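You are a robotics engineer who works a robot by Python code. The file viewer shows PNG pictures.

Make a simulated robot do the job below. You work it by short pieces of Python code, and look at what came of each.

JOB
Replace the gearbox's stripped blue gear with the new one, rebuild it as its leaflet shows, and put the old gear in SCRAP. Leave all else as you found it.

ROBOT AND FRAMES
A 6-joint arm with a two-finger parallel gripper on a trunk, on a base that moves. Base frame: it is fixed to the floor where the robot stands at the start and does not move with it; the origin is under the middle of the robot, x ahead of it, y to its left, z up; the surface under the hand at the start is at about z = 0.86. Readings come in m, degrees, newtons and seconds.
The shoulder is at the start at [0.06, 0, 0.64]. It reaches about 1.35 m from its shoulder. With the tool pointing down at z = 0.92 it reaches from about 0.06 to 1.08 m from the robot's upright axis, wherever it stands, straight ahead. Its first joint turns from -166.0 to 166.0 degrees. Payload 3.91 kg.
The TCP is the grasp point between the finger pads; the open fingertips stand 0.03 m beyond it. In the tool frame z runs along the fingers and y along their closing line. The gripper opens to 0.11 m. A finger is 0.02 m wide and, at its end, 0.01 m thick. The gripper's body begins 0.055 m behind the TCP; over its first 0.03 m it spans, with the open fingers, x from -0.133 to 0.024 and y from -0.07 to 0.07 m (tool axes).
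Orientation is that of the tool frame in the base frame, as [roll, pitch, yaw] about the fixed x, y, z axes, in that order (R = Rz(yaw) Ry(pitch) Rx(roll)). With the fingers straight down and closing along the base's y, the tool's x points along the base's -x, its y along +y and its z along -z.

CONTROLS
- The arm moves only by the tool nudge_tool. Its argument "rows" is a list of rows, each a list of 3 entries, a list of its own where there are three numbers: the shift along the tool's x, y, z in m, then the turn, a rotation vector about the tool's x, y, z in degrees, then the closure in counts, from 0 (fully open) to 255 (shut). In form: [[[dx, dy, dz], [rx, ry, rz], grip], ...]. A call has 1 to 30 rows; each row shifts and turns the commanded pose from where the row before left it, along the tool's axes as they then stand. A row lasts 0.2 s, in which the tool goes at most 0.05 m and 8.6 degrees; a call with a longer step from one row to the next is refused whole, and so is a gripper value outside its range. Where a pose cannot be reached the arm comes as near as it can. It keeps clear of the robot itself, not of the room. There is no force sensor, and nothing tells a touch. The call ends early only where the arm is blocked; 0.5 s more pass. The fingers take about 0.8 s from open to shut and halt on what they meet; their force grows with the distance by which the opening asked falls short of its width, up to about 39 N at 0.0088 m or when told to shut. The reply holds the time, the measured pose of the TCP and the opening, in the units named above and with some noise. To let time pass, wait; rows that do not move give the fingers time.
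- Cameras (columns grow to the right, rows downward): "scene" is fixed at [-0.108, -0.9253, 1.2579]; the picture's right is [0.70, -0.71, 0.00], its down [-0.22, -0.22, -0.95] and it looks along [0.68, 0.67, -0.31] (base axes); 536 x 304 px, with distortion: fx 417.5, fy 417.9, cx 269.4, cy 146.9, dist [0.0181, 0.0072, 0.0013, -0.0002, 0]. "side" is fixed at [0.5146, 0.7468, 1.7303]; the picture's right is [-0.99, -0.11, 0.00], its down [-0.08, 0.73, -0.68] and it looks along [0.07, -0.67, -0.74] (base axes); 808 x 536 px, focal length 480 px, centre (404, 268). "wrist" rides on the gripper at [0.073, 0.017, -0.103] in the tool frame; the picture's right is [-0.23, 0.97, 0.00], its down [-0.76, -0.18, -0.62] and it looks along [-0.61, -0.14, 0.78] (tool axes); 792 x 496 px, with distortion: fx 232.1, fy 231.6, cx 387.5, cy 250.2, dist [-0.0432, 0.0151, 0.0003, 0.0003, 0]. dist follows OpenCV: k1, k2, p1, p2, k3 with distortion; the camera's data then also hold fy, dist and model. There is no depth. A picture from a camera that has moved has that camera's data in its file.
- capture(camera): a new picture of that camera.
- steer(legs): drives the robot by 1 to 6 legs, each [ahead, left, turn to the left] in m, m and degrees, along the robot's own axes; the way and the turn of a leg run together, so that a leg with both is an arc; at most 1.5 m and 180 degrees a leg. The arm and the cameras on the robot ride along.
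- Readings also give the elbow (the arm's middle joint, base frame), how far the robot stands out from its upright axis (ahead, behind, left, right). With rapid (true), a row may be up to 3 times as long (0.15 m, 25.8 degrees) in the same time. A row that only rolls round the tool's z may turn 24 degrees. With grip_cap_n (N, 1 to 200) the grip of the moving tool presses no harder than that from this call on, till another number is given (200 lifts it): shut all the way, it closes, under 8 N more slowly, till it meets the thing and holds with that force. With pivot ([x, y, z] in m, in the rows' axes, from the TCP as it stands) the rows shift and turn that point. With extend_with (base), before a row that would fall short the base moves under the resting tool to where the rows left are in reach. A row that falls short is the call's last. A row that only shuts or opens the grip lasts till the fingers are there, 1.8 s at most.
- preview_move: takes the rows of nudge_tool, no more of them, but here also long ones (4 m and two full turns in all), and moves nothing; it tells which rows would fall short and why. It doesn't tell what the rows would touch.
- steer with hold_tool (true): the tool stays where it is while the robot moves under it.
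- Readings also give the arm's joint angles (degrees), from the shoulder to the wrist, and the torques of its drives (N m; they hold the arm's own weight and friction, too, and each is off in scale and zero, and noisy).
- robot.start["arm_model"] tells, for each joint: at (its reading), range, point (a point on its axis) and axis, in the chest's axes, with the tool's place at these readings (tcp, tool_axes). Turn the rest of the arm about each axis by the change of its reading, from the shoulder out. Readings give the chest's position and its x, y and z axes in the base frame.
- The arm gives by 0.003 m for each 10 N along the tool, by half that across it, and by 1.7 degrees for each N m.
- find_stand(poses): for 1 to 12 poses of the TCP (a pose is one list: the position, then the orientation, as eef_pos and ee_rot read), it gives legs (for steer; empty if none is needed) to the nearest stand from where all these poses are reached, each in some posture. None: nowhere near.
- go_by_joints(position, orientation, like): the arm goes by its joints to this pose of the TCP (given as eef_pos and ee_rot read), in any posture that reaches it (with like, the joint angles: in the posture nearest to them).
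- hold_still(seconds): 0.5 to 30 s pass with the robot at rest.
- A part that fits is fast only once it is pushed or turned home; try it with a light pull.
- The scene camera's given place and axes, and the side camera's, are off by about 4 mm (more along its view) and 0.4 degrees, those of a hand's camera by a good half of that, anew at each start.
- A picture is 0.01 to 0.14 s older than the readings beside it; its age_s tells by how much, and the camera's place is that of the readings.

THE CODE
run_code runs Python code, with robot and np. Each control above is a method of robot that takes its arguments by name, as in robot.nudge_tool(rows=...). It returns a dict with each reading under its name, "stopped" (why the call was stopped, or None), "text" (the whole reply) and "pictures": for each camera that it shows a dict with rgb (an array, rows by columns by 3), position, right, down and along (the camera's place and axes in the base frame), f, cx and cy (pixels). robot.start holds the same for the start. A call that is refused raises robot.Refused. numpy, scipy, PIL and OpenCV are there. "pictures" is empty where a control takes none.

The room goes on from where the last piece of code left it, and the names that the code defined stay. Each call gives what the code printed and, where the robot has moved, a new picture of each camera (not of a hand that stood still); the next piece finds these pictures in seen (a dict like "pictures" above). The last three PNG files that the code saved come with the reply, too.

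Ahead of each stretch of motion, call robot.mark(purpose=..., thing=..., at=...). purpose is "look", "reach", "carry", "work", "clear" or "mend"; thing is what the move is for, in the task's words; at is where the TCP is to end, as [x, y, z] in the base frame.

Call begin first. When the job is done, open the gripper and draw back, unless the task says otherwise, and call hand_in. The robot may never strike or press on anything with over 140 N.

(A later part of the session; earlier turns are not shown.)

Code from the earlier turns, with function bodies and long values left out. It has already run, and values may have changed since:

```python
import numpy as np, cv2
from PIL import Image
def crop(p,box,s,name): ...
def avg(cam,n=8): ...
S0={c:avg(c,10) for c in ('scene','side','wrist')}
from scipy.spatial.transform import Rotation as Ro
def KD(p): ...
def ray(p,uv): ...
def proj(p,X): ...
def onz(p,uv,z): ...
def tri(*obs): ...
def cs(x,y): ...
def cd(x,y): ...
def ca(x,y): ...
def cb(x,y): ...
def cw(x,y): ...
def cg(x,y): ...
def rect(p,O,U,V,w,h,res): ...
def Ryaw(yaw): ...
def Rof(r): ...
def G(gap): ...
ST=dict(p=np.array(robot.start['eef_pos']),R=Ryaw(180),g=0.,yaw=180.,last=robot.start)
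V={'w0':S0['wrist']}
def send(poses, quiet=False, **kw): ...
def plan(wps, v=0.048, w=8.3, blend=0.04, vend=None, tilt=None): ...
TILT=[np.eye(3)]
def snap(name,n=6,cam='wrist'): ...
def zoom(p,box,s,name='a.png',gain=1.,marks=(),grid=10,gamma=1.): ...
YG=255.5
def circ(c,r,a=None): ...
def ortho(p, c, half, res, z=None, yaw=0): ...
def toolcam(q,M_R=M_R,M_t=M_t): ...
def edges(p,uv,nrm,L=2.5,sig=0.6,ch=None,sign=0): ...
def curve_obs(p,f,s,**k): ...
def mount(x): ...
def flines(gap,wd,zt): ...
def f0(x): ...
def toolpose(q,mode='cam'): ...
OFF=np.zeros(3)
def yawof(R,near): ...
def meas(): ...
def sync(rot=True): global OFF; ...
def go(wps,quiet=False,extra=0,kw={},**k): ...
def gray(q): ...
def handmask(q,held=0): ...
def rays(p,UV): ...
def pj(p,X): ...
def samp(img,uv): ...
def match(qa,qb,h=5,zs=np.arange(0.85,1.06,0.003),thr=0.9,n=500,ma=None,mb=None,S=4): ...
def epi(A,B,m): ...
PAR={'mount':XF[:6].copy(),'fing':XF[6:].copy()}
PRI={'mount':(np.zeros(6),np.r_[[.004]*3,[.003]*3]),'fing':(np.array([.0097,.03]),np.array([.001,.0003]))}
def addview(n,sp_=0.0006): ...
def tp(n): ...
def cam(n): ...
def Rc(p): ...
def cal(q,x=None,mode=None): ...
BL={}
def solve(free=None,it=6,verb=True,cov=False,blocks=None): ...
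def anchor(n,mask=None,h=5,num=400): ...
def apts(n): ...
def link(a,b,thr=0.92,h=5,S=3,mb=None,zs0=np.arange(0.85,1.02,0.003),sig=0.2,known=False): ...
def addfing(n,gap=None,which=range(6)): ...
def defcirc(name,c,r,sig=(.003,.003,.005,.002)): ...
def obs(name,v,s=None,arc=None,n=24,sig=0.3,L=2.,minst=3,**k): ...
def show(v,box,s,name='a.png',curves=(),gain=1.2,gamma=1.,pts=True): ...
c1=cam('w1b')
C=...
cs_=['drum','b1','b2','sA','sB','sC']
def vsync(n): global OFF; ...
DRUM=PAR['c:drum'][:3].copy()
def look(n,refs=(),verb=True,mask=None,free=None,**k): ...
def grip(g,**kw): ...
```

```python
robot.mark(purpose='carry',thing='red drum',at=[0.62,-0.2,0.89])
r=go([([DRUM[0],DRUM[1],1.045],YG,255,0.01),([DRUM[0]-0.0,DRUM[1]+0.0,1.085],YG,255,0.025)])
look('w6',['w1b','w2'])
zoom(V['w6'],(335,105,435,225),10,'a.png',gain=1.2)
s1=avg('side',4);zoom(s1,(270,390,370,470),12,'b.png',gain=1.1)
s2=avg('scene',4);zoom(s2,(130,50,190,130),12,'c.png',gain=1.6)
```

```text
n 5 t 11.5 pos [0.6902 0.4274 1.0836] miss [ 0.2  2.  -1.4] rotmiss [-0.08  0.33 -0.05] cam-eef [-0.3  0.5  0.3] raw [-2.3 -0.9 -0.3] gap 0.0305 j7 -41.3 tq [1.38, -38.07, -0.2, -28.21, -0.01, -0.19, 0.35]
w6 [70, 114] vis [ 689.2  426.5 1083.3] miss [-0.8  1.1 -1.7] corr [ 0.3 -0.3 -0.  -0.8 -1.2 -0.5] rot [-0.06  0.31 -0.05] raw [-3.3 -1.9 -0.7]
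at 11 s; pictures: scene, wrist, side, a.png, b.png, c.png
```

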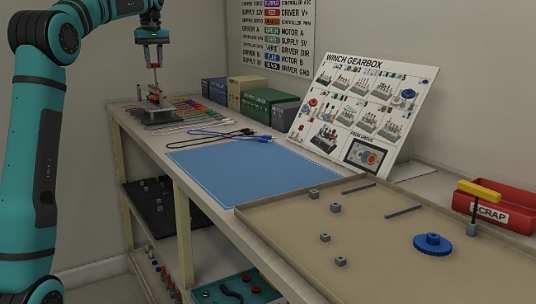

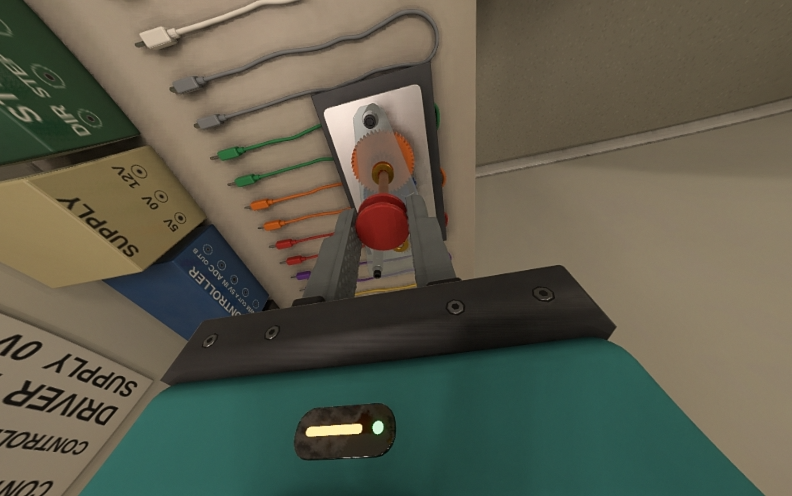

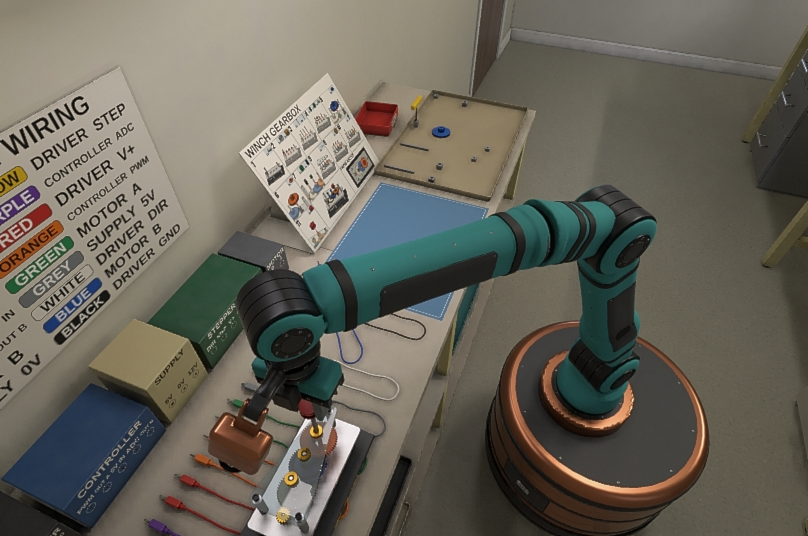

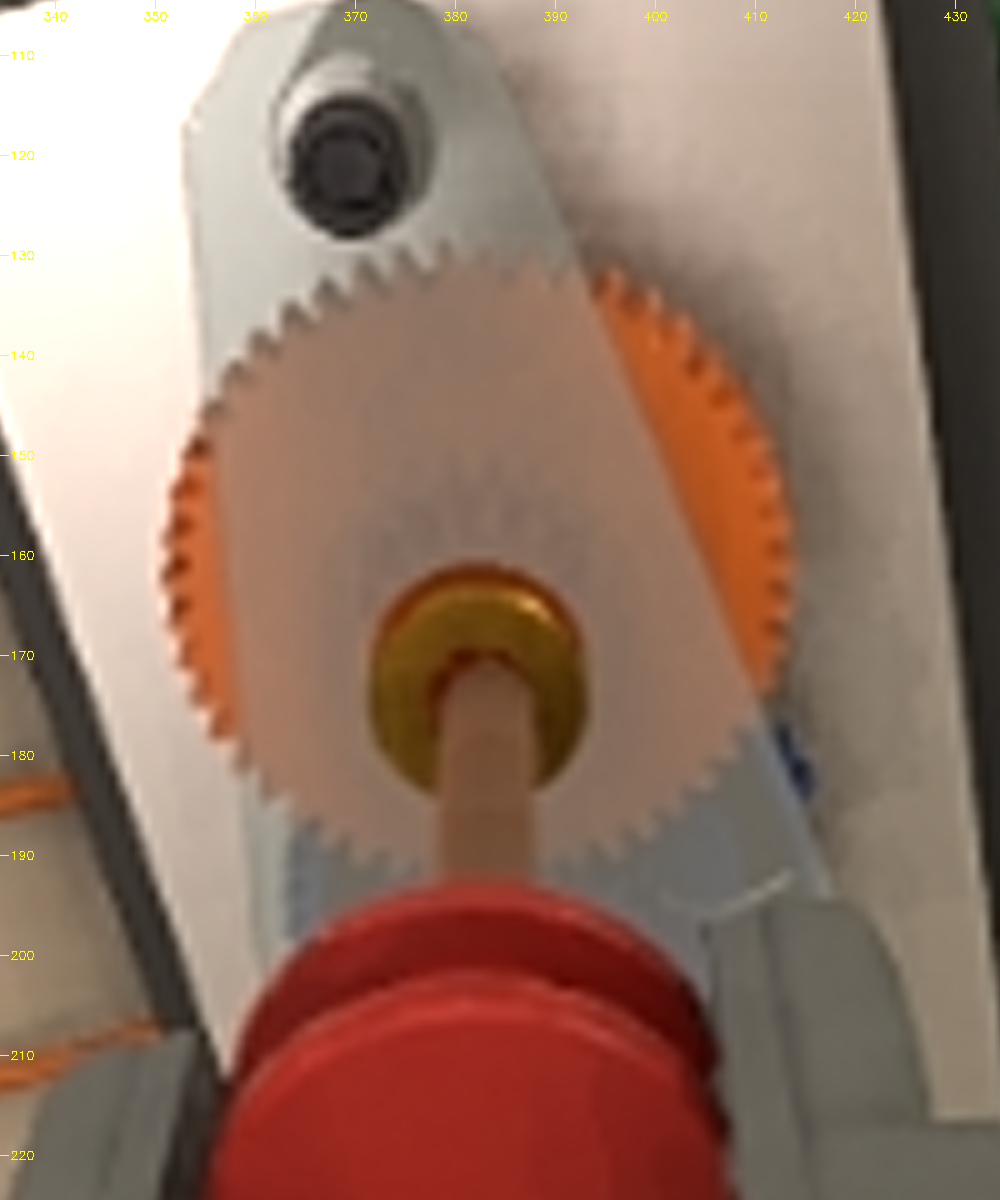

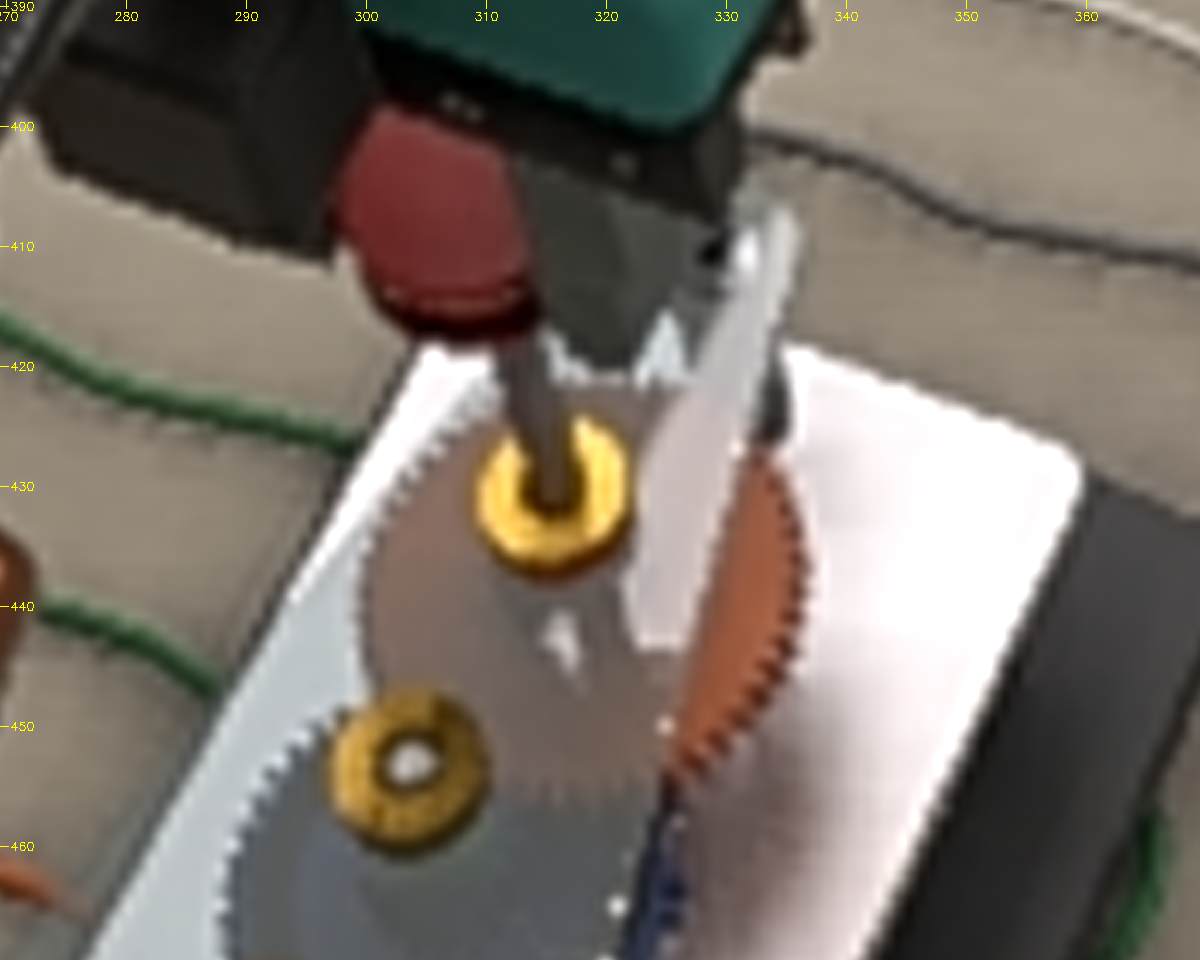

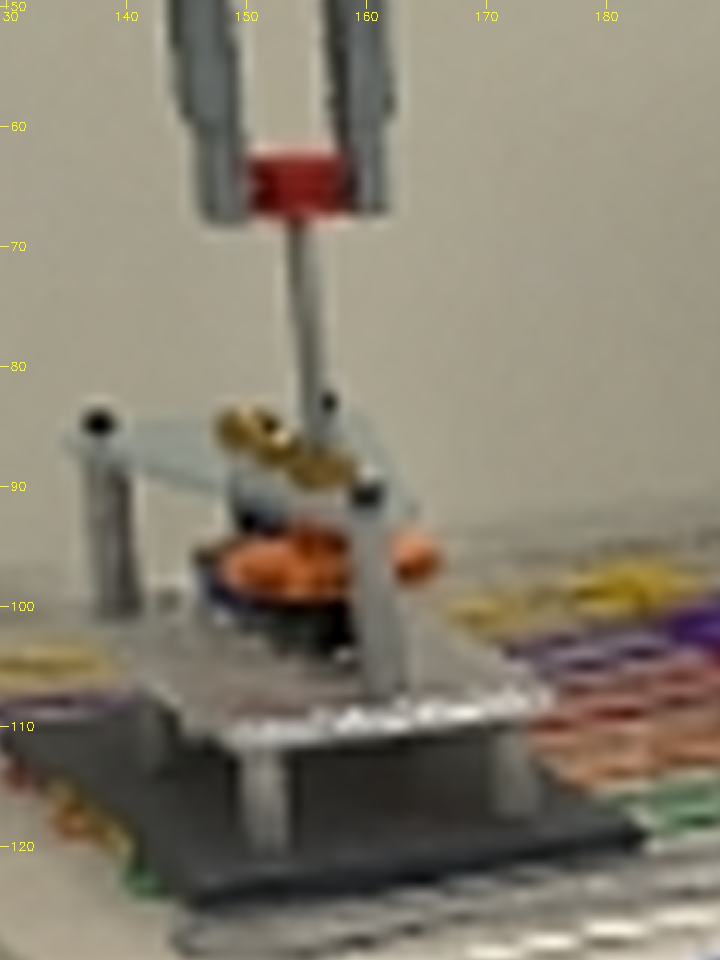

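```python
for v in('w4','w5','w6'):
    for a in('w1b','w2'): link(a,v)
# commanded displacement as a further prior (common offset per region)
PAR['offG']=np.array([-.002,-.002,.001]);PRI['offG']=(PAR['offG'].copy(),np.full(3,.005))
def cmdprior(n,key='offG',s=0.0006): BL['cmd',n]=(['v:'+n,key],lambda:(tp(n)[0]-V[n]['cmd']-PAR[key])/s,None)
for v in('w1b','w2','w3','w4'): cmdprior(v)
for v in('w5','w6'): cmdprior(v,s=0.001)
defcirc('b3',[0.690,0.4256,0.981],0.0098)
for it in range(3):
    obs('b3','w6',s=np.radians(np.r_[np.linspace(-40,30,8),np.linspace(120,190,8)]),L=1.5)
    obs('sC','w6',arc=(80,280),n=14,L=1.5)
    BL['eq3']=(['c:b3','c:b2'],lambda:(PAR['c:b3'][2:]-PAR['c:b2'][2:])/0.0001,None)
    solve()
for k in PAR:
    if k[0]!='z':print(k,np.round(PAR[k]*1000,2))
for v in('w1b','w2','w3','w4','w5','w6'): print(v,np.round(tp(v)[0]*1e3,1),np.round((tp(v)[0]-V[v]['cmd'])*1e3,1),np.round(Ro.from_matrix(tp(v)[1]@Ryaw(YG).T).as_rotvec(degrees=True),2))
p4,R4=tp('w4');p6,R6=tp('w6');D=PAR['c:drum'][:3]
ax=np.array([[D[0],D[1],z] for z in np.linspace(0.905,0.985,17)]);ax6=(ax-p4)@R4@R6.T+p6;print(ax6[[0,-1]])
cs6=[ax6+[dx*.968,-dx*.25,0] for dx in(-.004,.004)]
show('w6',(360,150,405,200),20,'a.png',['b3']+cs6,gain=1.5)
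s1=avg('side',10);zoom(s1,(295,405,340,460),20,'b.png',gain=1.1)
```

```text
rms 0.571 N 482 m 3002
rms 0.569 N 482 m 3002
rms 0.568 N 482 m 3002
mount [-0.82  4.31  2.38 -2.2   2.44  4.68]
fing [ 9.67 29.89]
v:w0 [ 0.62  0.3   1.4   0.    1.77 -0.4 ]
v:w1b [-0.88 -1.51 -0.11 -0.35 -0.07 -0.54]
v:w2 [-1.4   0.49  1.13  0.34 -0.69  0.31]
c:drum [690.72 426.47 997.27  15.8 ]
c:b2 [700.97 464.57 980.08   9.81]
c:b1 [711.2  502.99 980.07   9.85]
c:sC [679.65 385.04 978.05   4.85]
c:sA [756.27 533.74 978.05   4.81]
c:sB [687.33 551.75 978.05   4.8 ]
v:w3 [ 0.29  0.26 -0.87  0.68 -0.35  0.45]
v:w4 [ 0.35  0.14 -0.7   0.58 -0.39  0.47]
v:w5 [ 1.41  1.92 -0.16 -0.99  0.22  0.23]
v:w6 [-0.04 -0.9   0.35 -0.54 -0.95 -0.32]
offG [-1.98 -2.11  0.68]
c:b3 [690.45 426.45 980.08   9.81]
w1b [ 680.9  413.5 1100.1] [-2.1 -1.5  0.1] [-0.34 -0.3  -0.32]
w2 [ 689.   423.  1041.6] [-2.1 -2.7  0.6] [0.17 0.07 0.46]
w3 [ 690.7  426.2 1012.5] [-1.8 -2.1  1.5] [ 0.04  0.21 -0.05]
w4 [ 690.7  426.  1012.1] [-1.8 -2.3  1.1] [-0.06  0.3  -0.05]
w5 [ 690.8  426.4 1023.3] [-1.7 -2.   0.4] [-0.09  0.37 -0.04]
w6 [ 689.5  426.7 1083.4] [-3.  -1.6 -0.5] [-0.08  0.28 -0.03]
[[0.6895 0.4272 0.9763]
 [0.6895 0.4272 1.0563]]
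at 11 s; pictures: a.png, b.png
```

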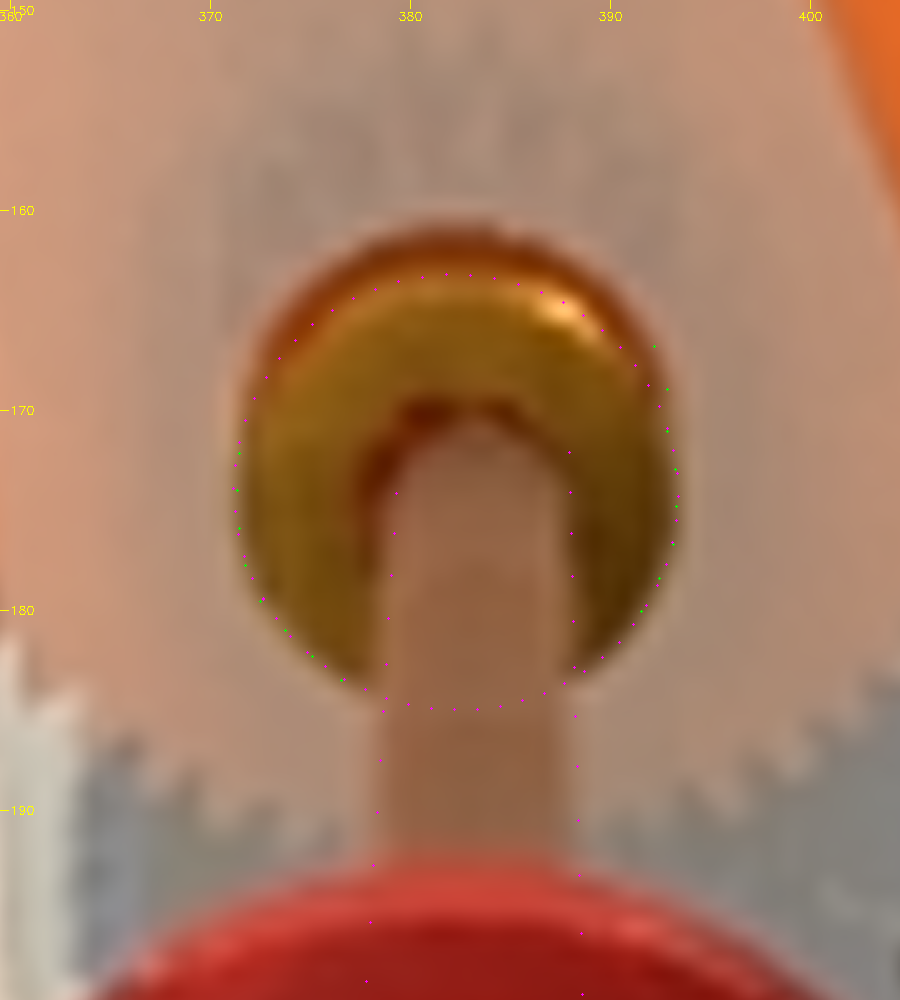

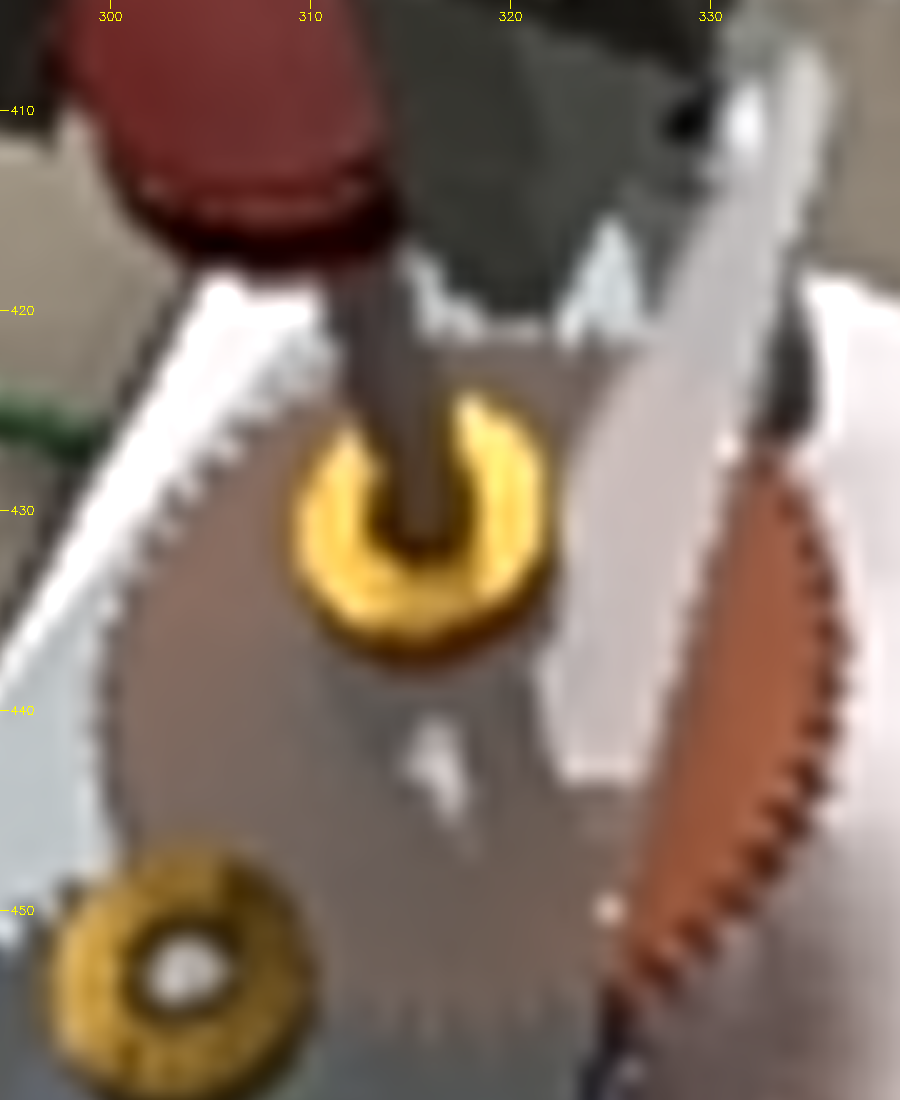

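```python
vsync('w6')
robot.mark(purpose='mend',thing='output shaft (came up with the drum), back into its bushings',at=[0.6906,0.426,1.012])
r=go([([0.6905,0.4260,1.0825],YG,255,0.002),([0.6905,0.4260,1.073],YG,255,0.004)])
look('w7',['w1b','w2'])
show('w7',(355,145,410,205),16,'a.png',['b3'],gain=1.5)
s2=avg('scene',6);zoom(s2,(130,50,190,130),12,'c.png',gain=1.6)
```

```text
n 5 t 12.9 pos [0.6914 0.4272 1.0741] miss [0.9 1.2 1.1] rotmiss [-0.18  0.39 -0.11] cam-eef [ 0.7 -2.1 -1.1] raw [-2.1 -0.4  0.6] gap 0.0305 j7 -41.5 tq [1.35, -39.46, 0.0, -28.77, 0.04, -0.46, 0.24]
w7 [109, 124] vis [ 691.4  425.9 1074. ] miss [ 0.9 -0.1  1. ] corr [ 1.3 -1.8  1.3 -0.3 -0.2  0.4] rot [-0.1   0.29 -0.03] raw [-2.1 -1.7  0.5]
at 13 s; pictures: scene, wrist, side, a.png, c.png
```

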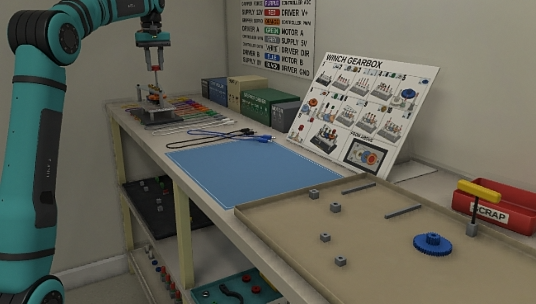

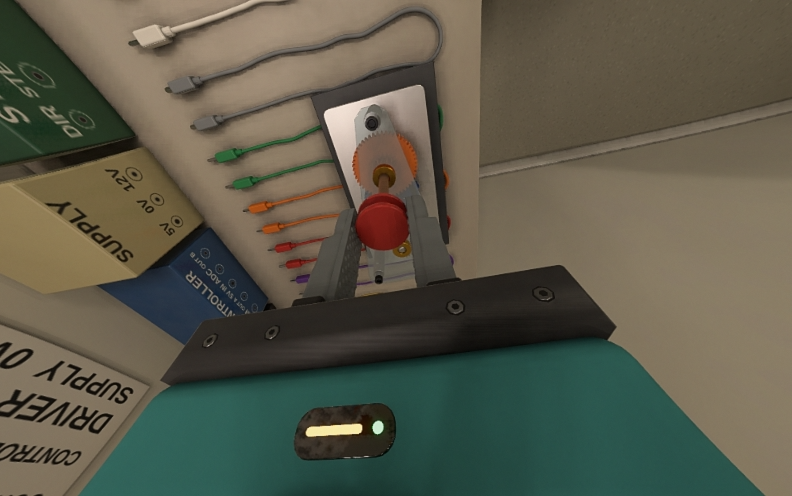

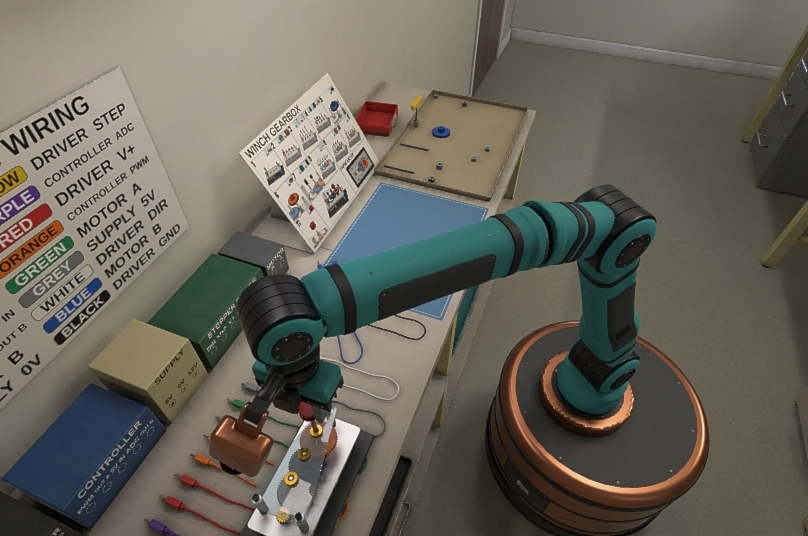

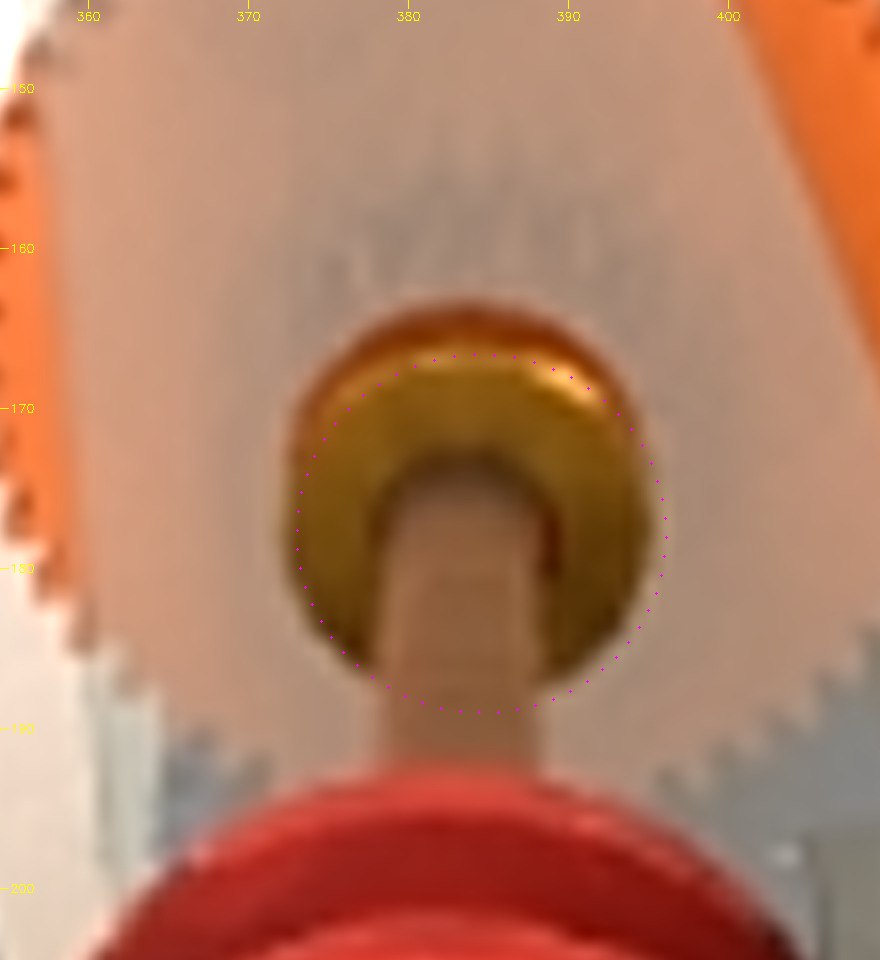

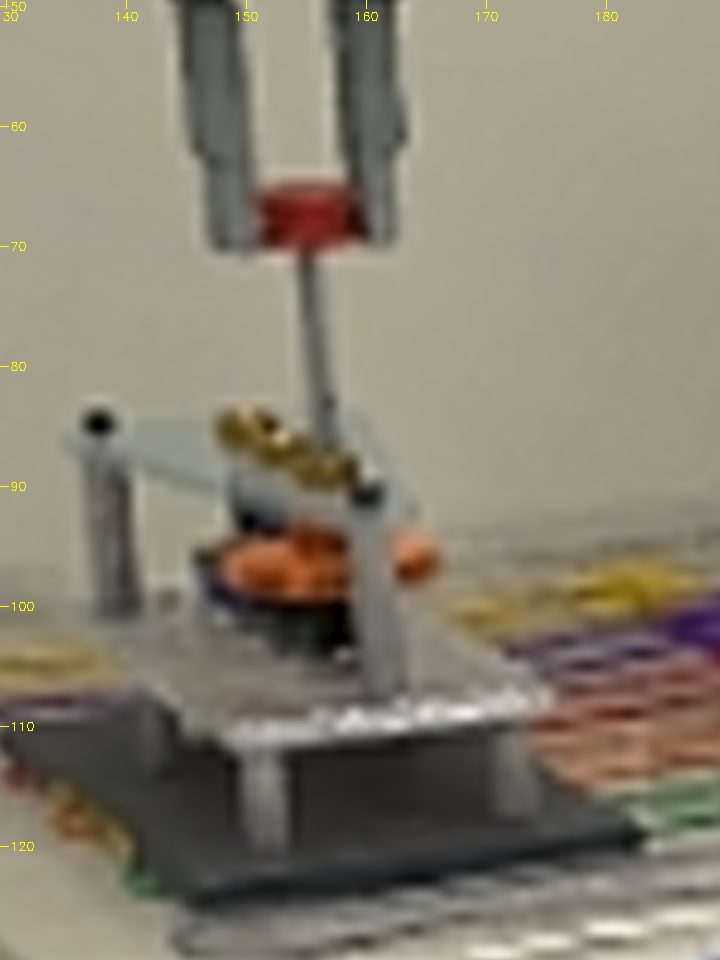

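```python
NV=[10]
def qlook(refs,verb=True,**k):
    NV[0]+=1;n='v%d'%NV[0];look(n,refs,verb=verb,**k);return n
GR=['w1b','w2']
def guarded(xy,z0,z1,step,yaw,g,refs,tol=0.002,v=0.005):
    z=z0
    while z>z1+1e-6:
        z=max(z1,z-step)
        go([([xy[0],xy[1],z],yaw,g)],v=v,quiet=True);n=qlook(refs)
        if tp(n)[0][2]-z>tol: print('BLOCKED');break
    return n
OFF=np.array([0.0020,0.0020,-0.0008])
n=guarded([0.6906,0.4260],1.073,1.012,0.0125,YG,255,GR)
show(n,(320,130,450,300),6,'a.png',gain=1.2)
```

```text
v11 [97, 141] vis [ 690.9  425.5 1060.6] miss [ 0.3 -0.5  0.1] corr [ 0.2  0.2  1.3 -0.9 -0.1  0.7] rot [-0.08  0.26 -0.05] raw [-1.7 -2.5  0.9]
v12 [75, 143] vis [ 690.8  426.6 1047.7] miss [ 0.2  0.6 -0.3] corr [ 0.8  0.6 -0.3  0.2 -0.7 -0.1] rot [-0.09  0.32 -0.04] raw [-1.8 -1.4  0.5]
v13 [65, 145] vis [ 691.   426.7 1035.5] miss [ 0.4  0.7 -0. ] corr [ 0.9  0.6 -0.6 -0.4 -0.3 -0.7] rot [-0.09  0.36 -0.03] raw [-1.6 -1.3  0.8]
v14 [57, 133] vis [ 690.7  426.2 1022. ] miss [ 0.1  0.2 -1. ] corr [-1.1 -0.2 -0.  -0.2  0.   0.4] rot [-0.1   0.39 -0.04] raw [-1.9 -1.8 -0.2]
v15 [51, 116] vis [ 691.2  426.6 1012. ] miss [0.6 0.6 0. ] corr [-1.7  2.1 -0.4  0.  -0.1 -0.3] rot [-0.1   0.34 -0.05] raw [-1.4 -1.4  0.8]
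at 19 s; pictures: scene, wrist, side, a.png
```

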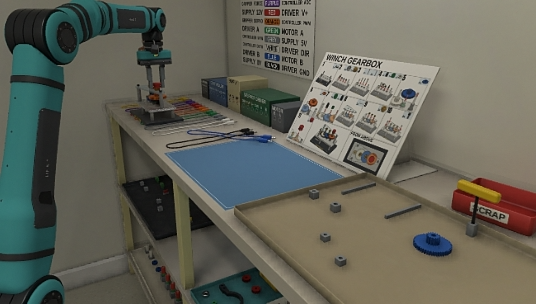

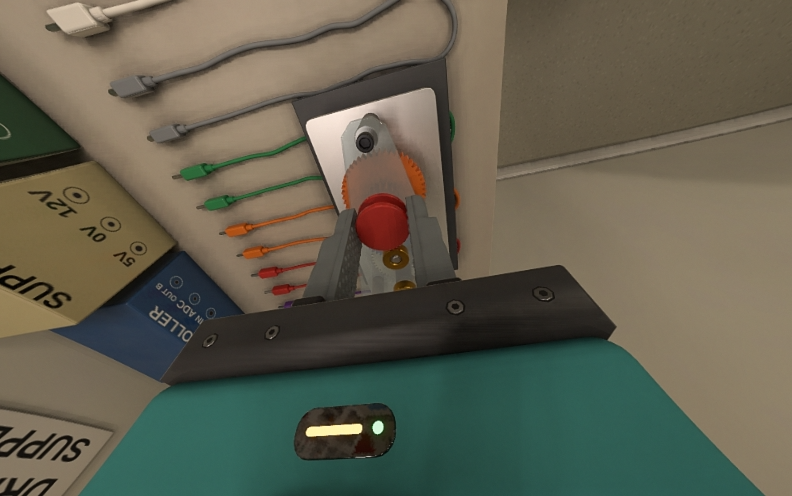

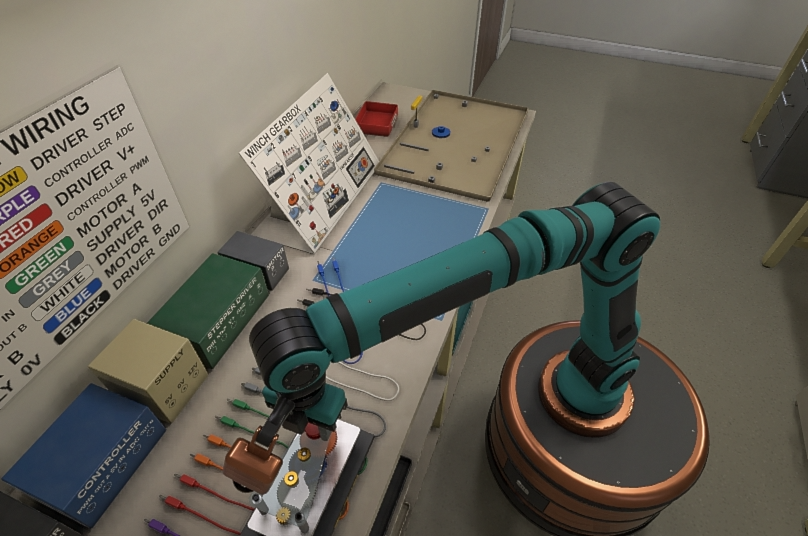

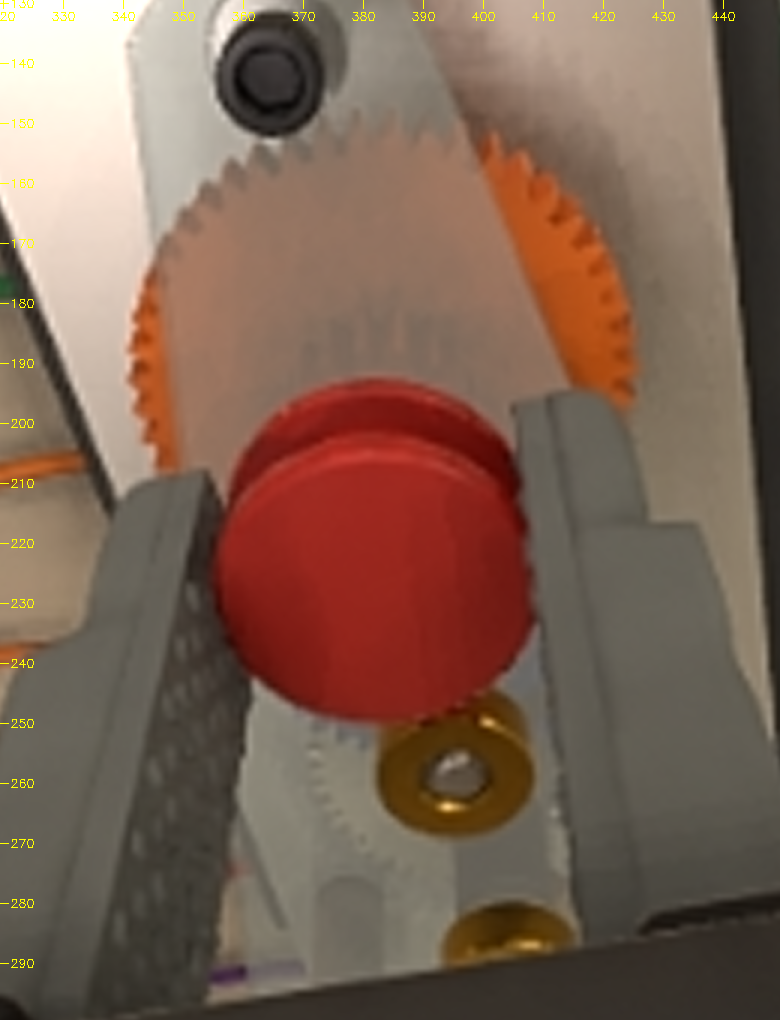

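```python
nn_=np.array([0.968,-0.25,0]);gg_=np.array([0.25,0.968,0])
B3=np.array([0.6906,0.4260,0])
robot.mark(purpose='work',thing='red drum (ease it off its shaft)',at=[0.693,0.425,1.035])
go([(B3+nn_*0.003+[0,0,1.012],YG,255)],v=0.0015);n1=qlook(GR)
go([(B3+nn_*0.003+[0,0,1.016],YG,255)],v=0.002);n2=qlook(GR)
go([(B3+nn_*0.003+[0,0,1.021],YG,255)],v=0.002);n3=qlook(GR)
Image.fromarray(np.hstack([show(k,(335,110,435,290),5,None,['sC','b2','b3'],gain=1.2) for k in(n1,n2,n3)])).save('a.png')
s2=avg('scene',6);zoom(s2,(130,60,190,130),12,'c.png',gain=1.6)
```

```text
n 3 t 19.4 pos [0.6917 0.4259 1.0117] miss [-1.8  0.6 -0.3] rotmiss [ 0.    0.55 -0.08] cam-eef [ 0.7 -0.5  0.9] raw [-3.8 -1.4  0.5] gap 0.0305 j7 -41.7 tq [5.21, -35.84, -0.18, -28.19, -0.95, -1.19, 0.27]
v16 [50, 117] vis [ 691.9  426.1 1012.1] miss [-1.6  0.8  0.1] corr [ 1.1  0.2  1.  -0.2  0.5 -0. ] rot [ 0.07  0.56 -0.02] raw [-3.6 -1.2  0.9]
n 4 t 20.5 pos [0.6915 0.4263 1.0154] miss [-2.   1.  -0.6] rotmiss [ 0.09  0.74 -0.03] cam-eef [ 0.7  0.9 -0.8] raw [-4.  -1.   0.2] gap 0.0305 j7 -41.7 tq [5.9, -38.65, 0.01, -30.83, -1.29, -1.76, 0.28]
v17 [56, 120] vis [ 692.1  425.8 1014.5] miss [-1.4  0.6 -1.5] corr [-1.   1.   0.6  0.2 -0.9 -0.5] rot [0.03 0.8  0.01] raw [-3.4 -1.4 -0.7]
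n 4 t 21.7 pos [0.6922 0.4261 1.02  ] miss [-1.3  0.8 -1. ] rotmiss [-0.02  0.46 -0.01] cam-eef [ 0.   0.3 -1. ] raw [-3.3 -1.2 -0.2] gap 0.0305 j7 -41.6 tq [3.57, -39.47, 0.23, -30.51, -0.85, -1.17, 0.42]
v18 [56, 124] vis [ 691.9  425.8 1019. ] miss [-1.6  0.6 -2. ] corr [ 0.3  3.  -0.3 -0.3 -0.4 -0.5] rot [ 0.    0.63 -0.02] raw [-3.6 -1.4 -1.2]
at 22 s; pictures: scene, wrist, side, a.png, c.png
```

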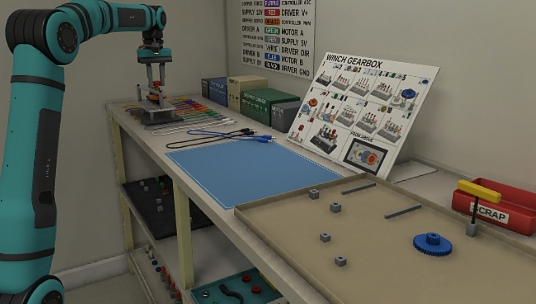

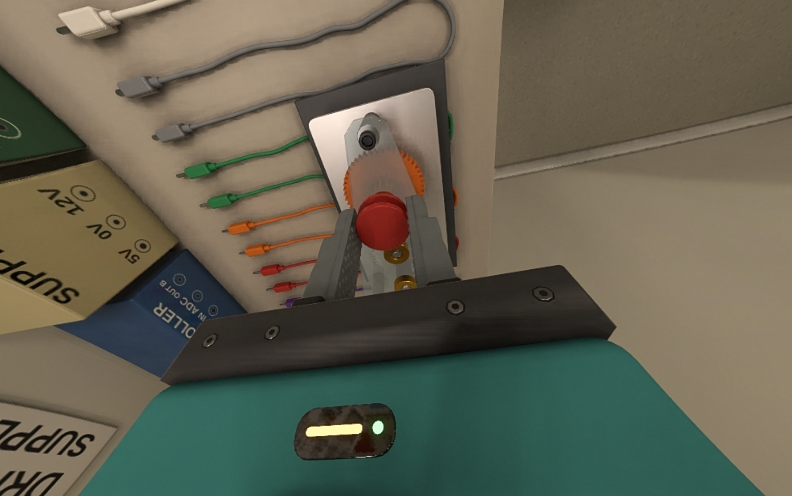

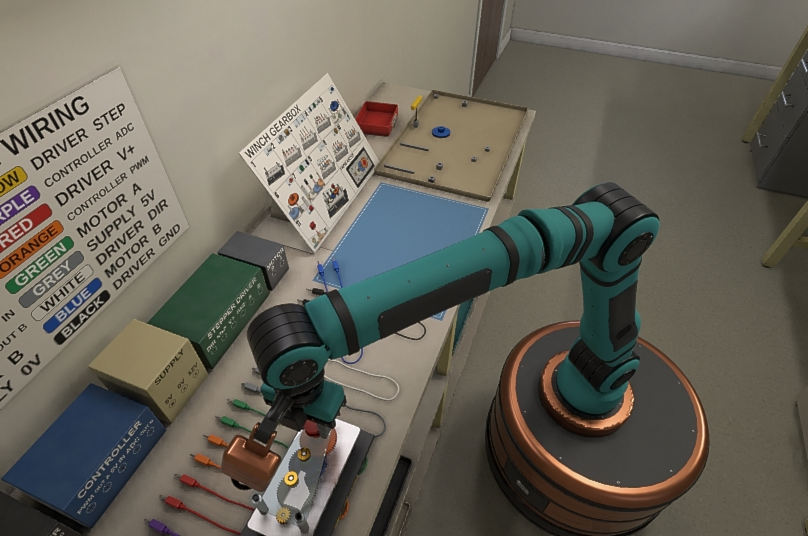

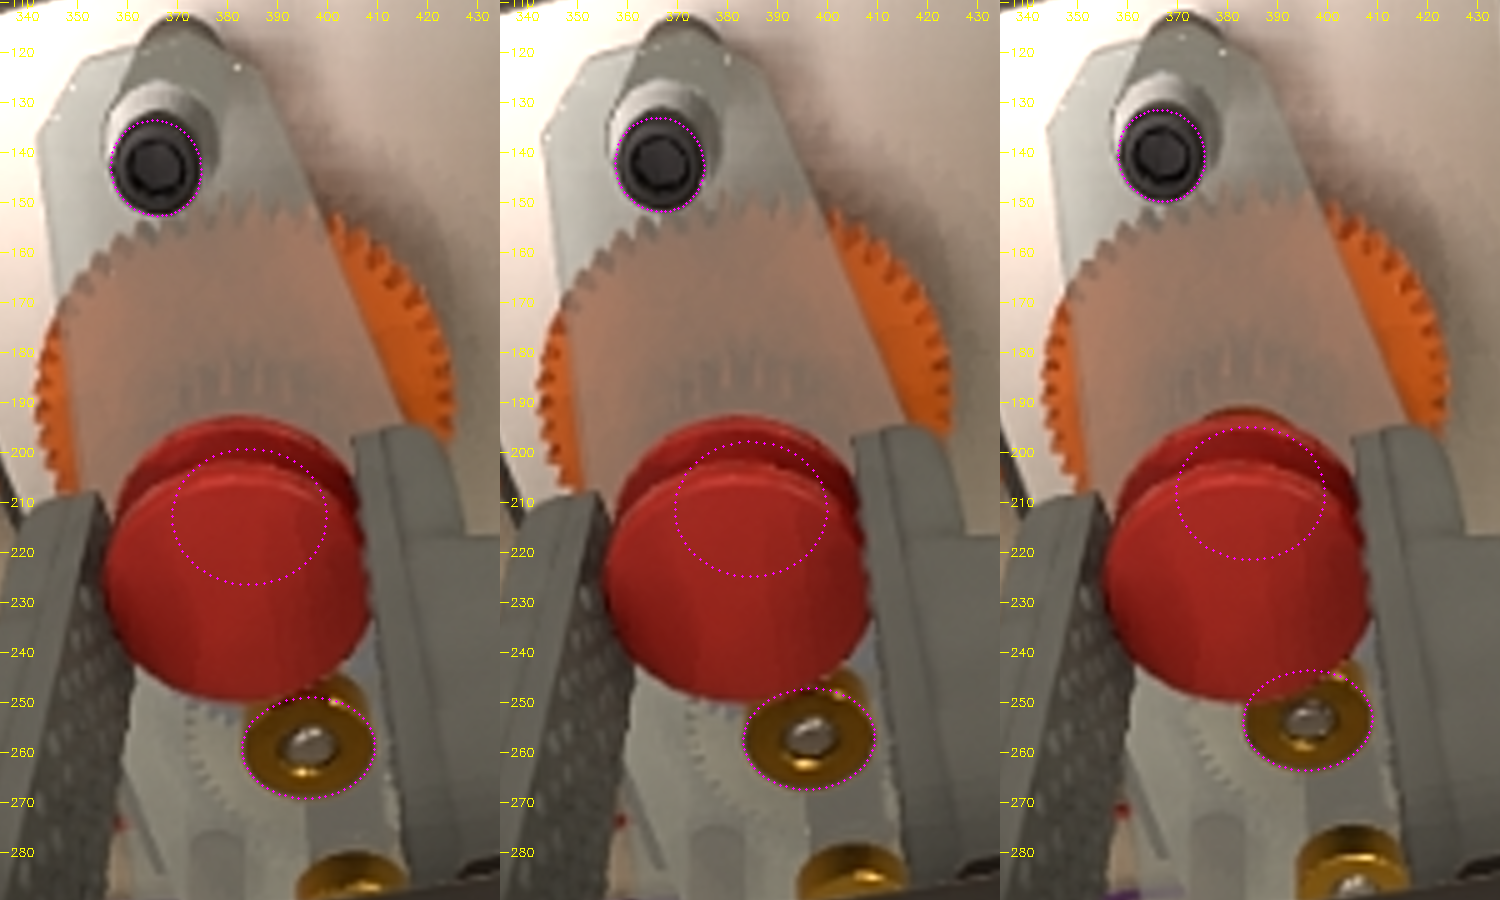

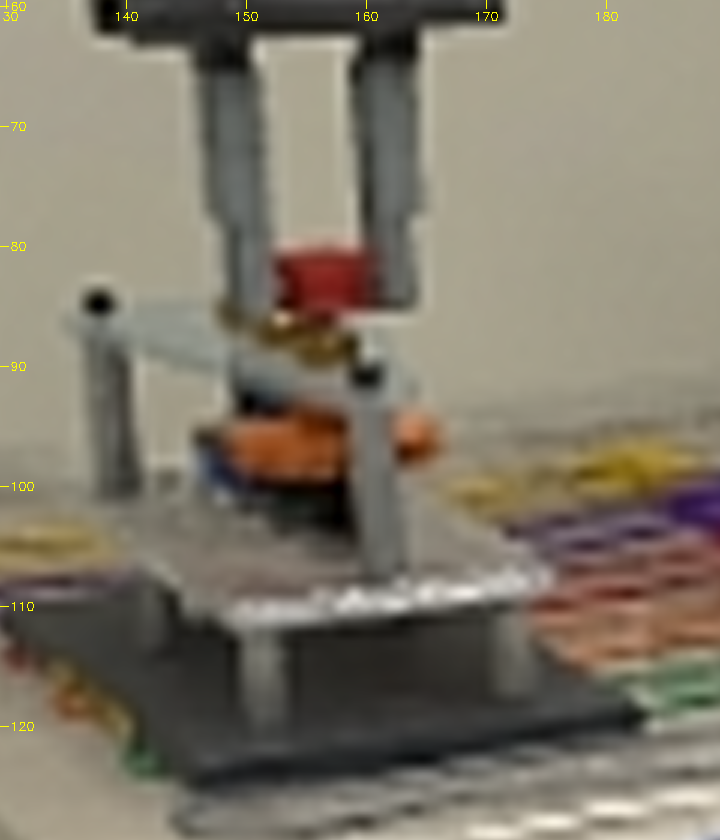

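```python
s2=avg('scene',12);s1=avg('side',8)
Image.fromarray(np.hstack([zoom(s,(135,75,175,120),18,None,gain=1.7) for s in(S0['scene'],s2)])).save('a.png')
Image.fromarray(np.hstack([zoom(s,(285,410,345,475),12,None,gain=1.1) for s in(S0['side'],s1)])).save('b.png')
Image.fromarray(np.hstack([np.clip(ortho(cam(k),[0.6906,0.426,0.950],0.04,0.00012,yaw=-14.5)*1.3,0,255).astype(np.uint8) for k in('w4',n3)])).save('c.png')
```

```text
at 22 s; pictures: a.png, b.png, c.png
```

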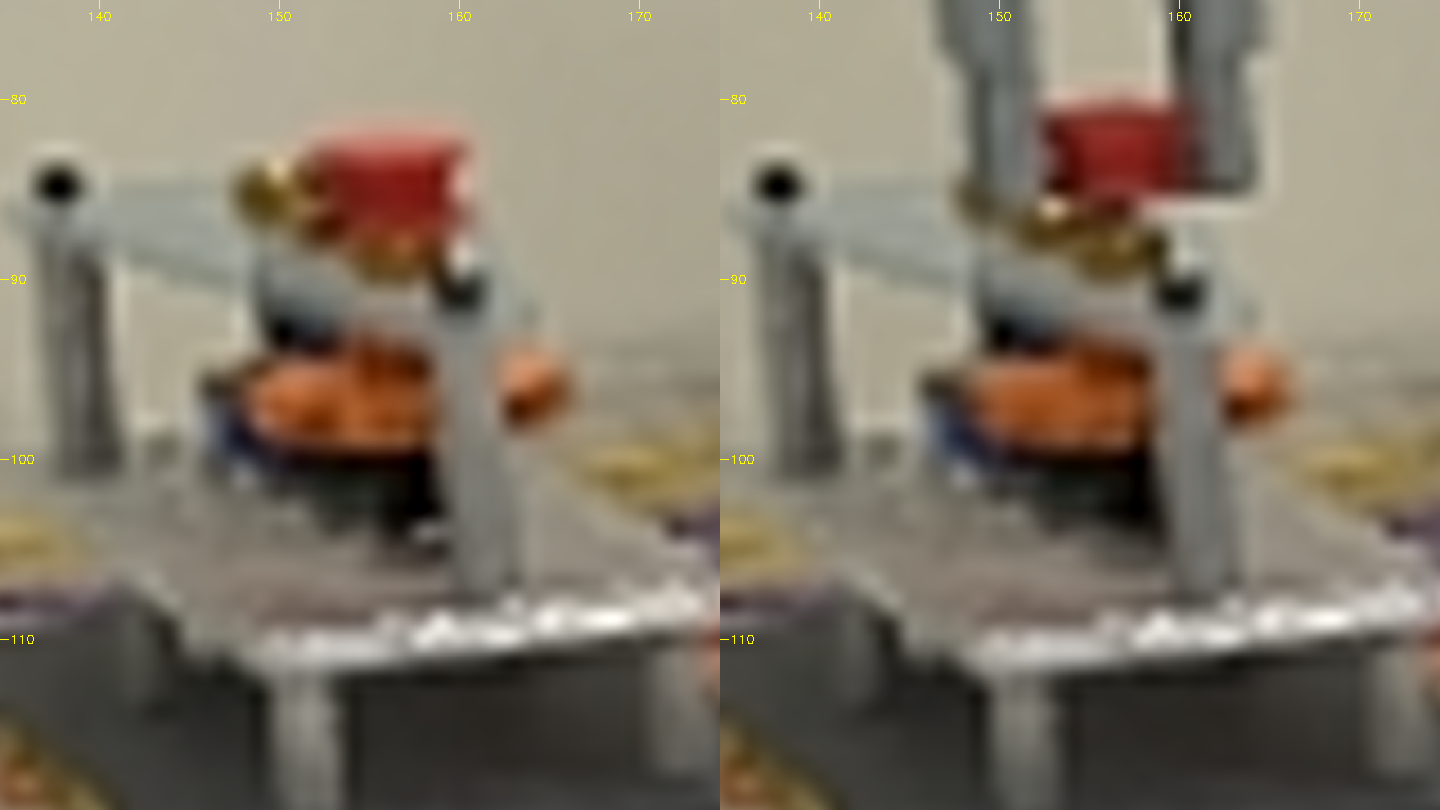

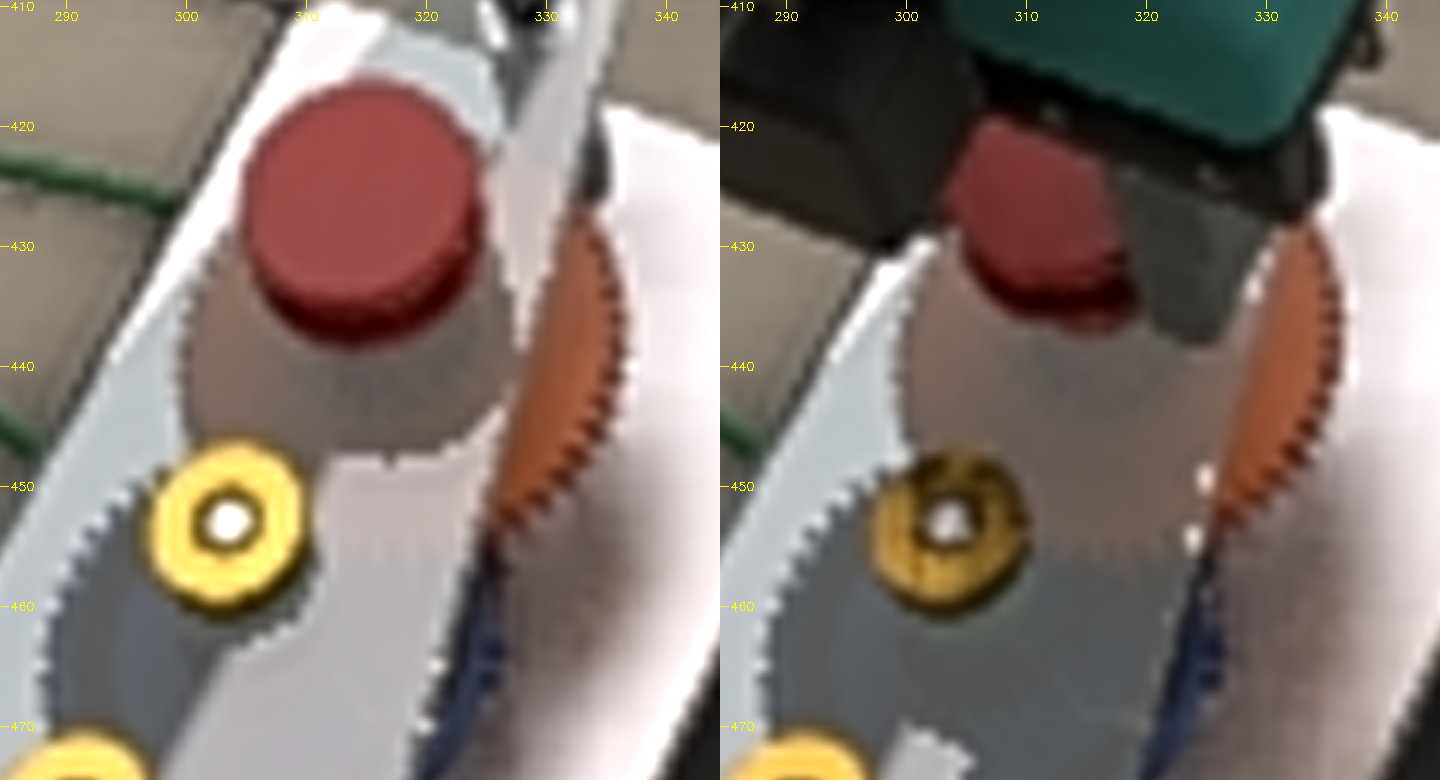

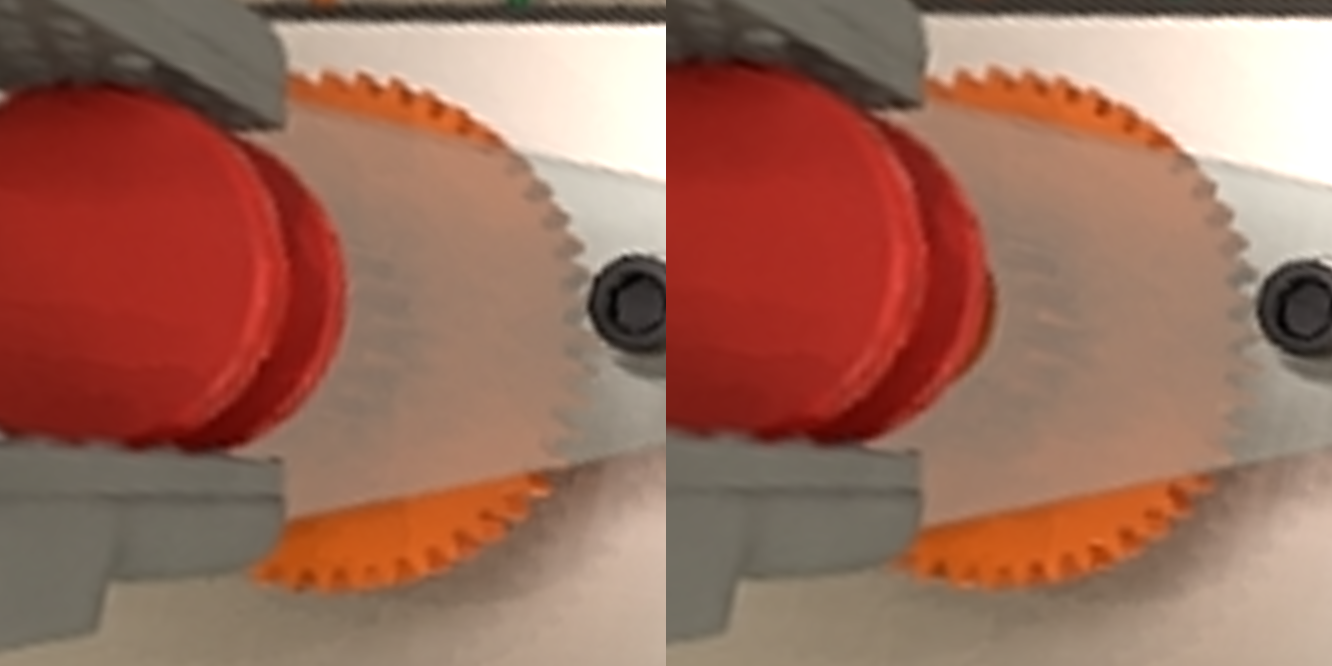

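```python
go([(B3+nn_*0.0062+[0,0,1.021],YG,255,0.0016),(B3+nn_*0.0062+[0,0,1.024],YG,255,0.0015)],blend=0.0005);n1=qlook(GR)
go([(B3+nn_*0.0062+[0,0,1.027],YG,255,0.0015)]);n2=qlook(GR)
Image.fromarray(np.hstack([show(k,(335,110,435,290),5,None,['sC','b2','b3'],gain=1.2) for k in(n3,n1,n2)])).save('a.png')
s2=avg('scene',8);zoom(s2,(135,70,175,120),18,'c.png',gain=1.7)
```

```text
n 5 t 22.9 pos [0.6937 0.427  1.0222] miss [-2.9  2.5 -1.8] rotmiss [0.07 1.19 0.02] cam-eef [ 0.5 -1.8 -1.1] raw [-4.9  0.5 -1. ] gap 0.0305 j7 -41.9 tq [7.83, -38.66, -0.58, -32.88, -1.73, -3.28, 0.29]
v19 [57, 127] vis [ 692.8  426.  1021.7] miss [-3.8  1.5 -2.3] corr [-1.   0.1 -0.  -1.1 -0.1  0.1] rot [0.01 1.19 0.02] raw [-5.8 -0.5 -1.5]
n 4 t 23.9 pos [0.6951 0.4265 1.0256] miss [-1.5  2.  -1.4] rotmiss [-0.06  1.11 -0.09] cam-eef [-0.2 -0.3 -0.6] raw [-3.5  0.  -0.6] gap 0.0305 j7 -41.9 tq [5.97, -38.89, -0.49, -32.24, -1.47, -3.23, 0.35]
v20 [55, 131] vis [ 694.2  425.2 1024.9] miss [-2.4  0.8 -2.1] corr [ 1.2  2.2  1.7 -0.8 -1.1 -0.4] rot [0.   1.24 0.01] raw [-4.4 -1.2 -1.3]
at 24 s; pictures: scene, wrist, side, a.png, c.png
```

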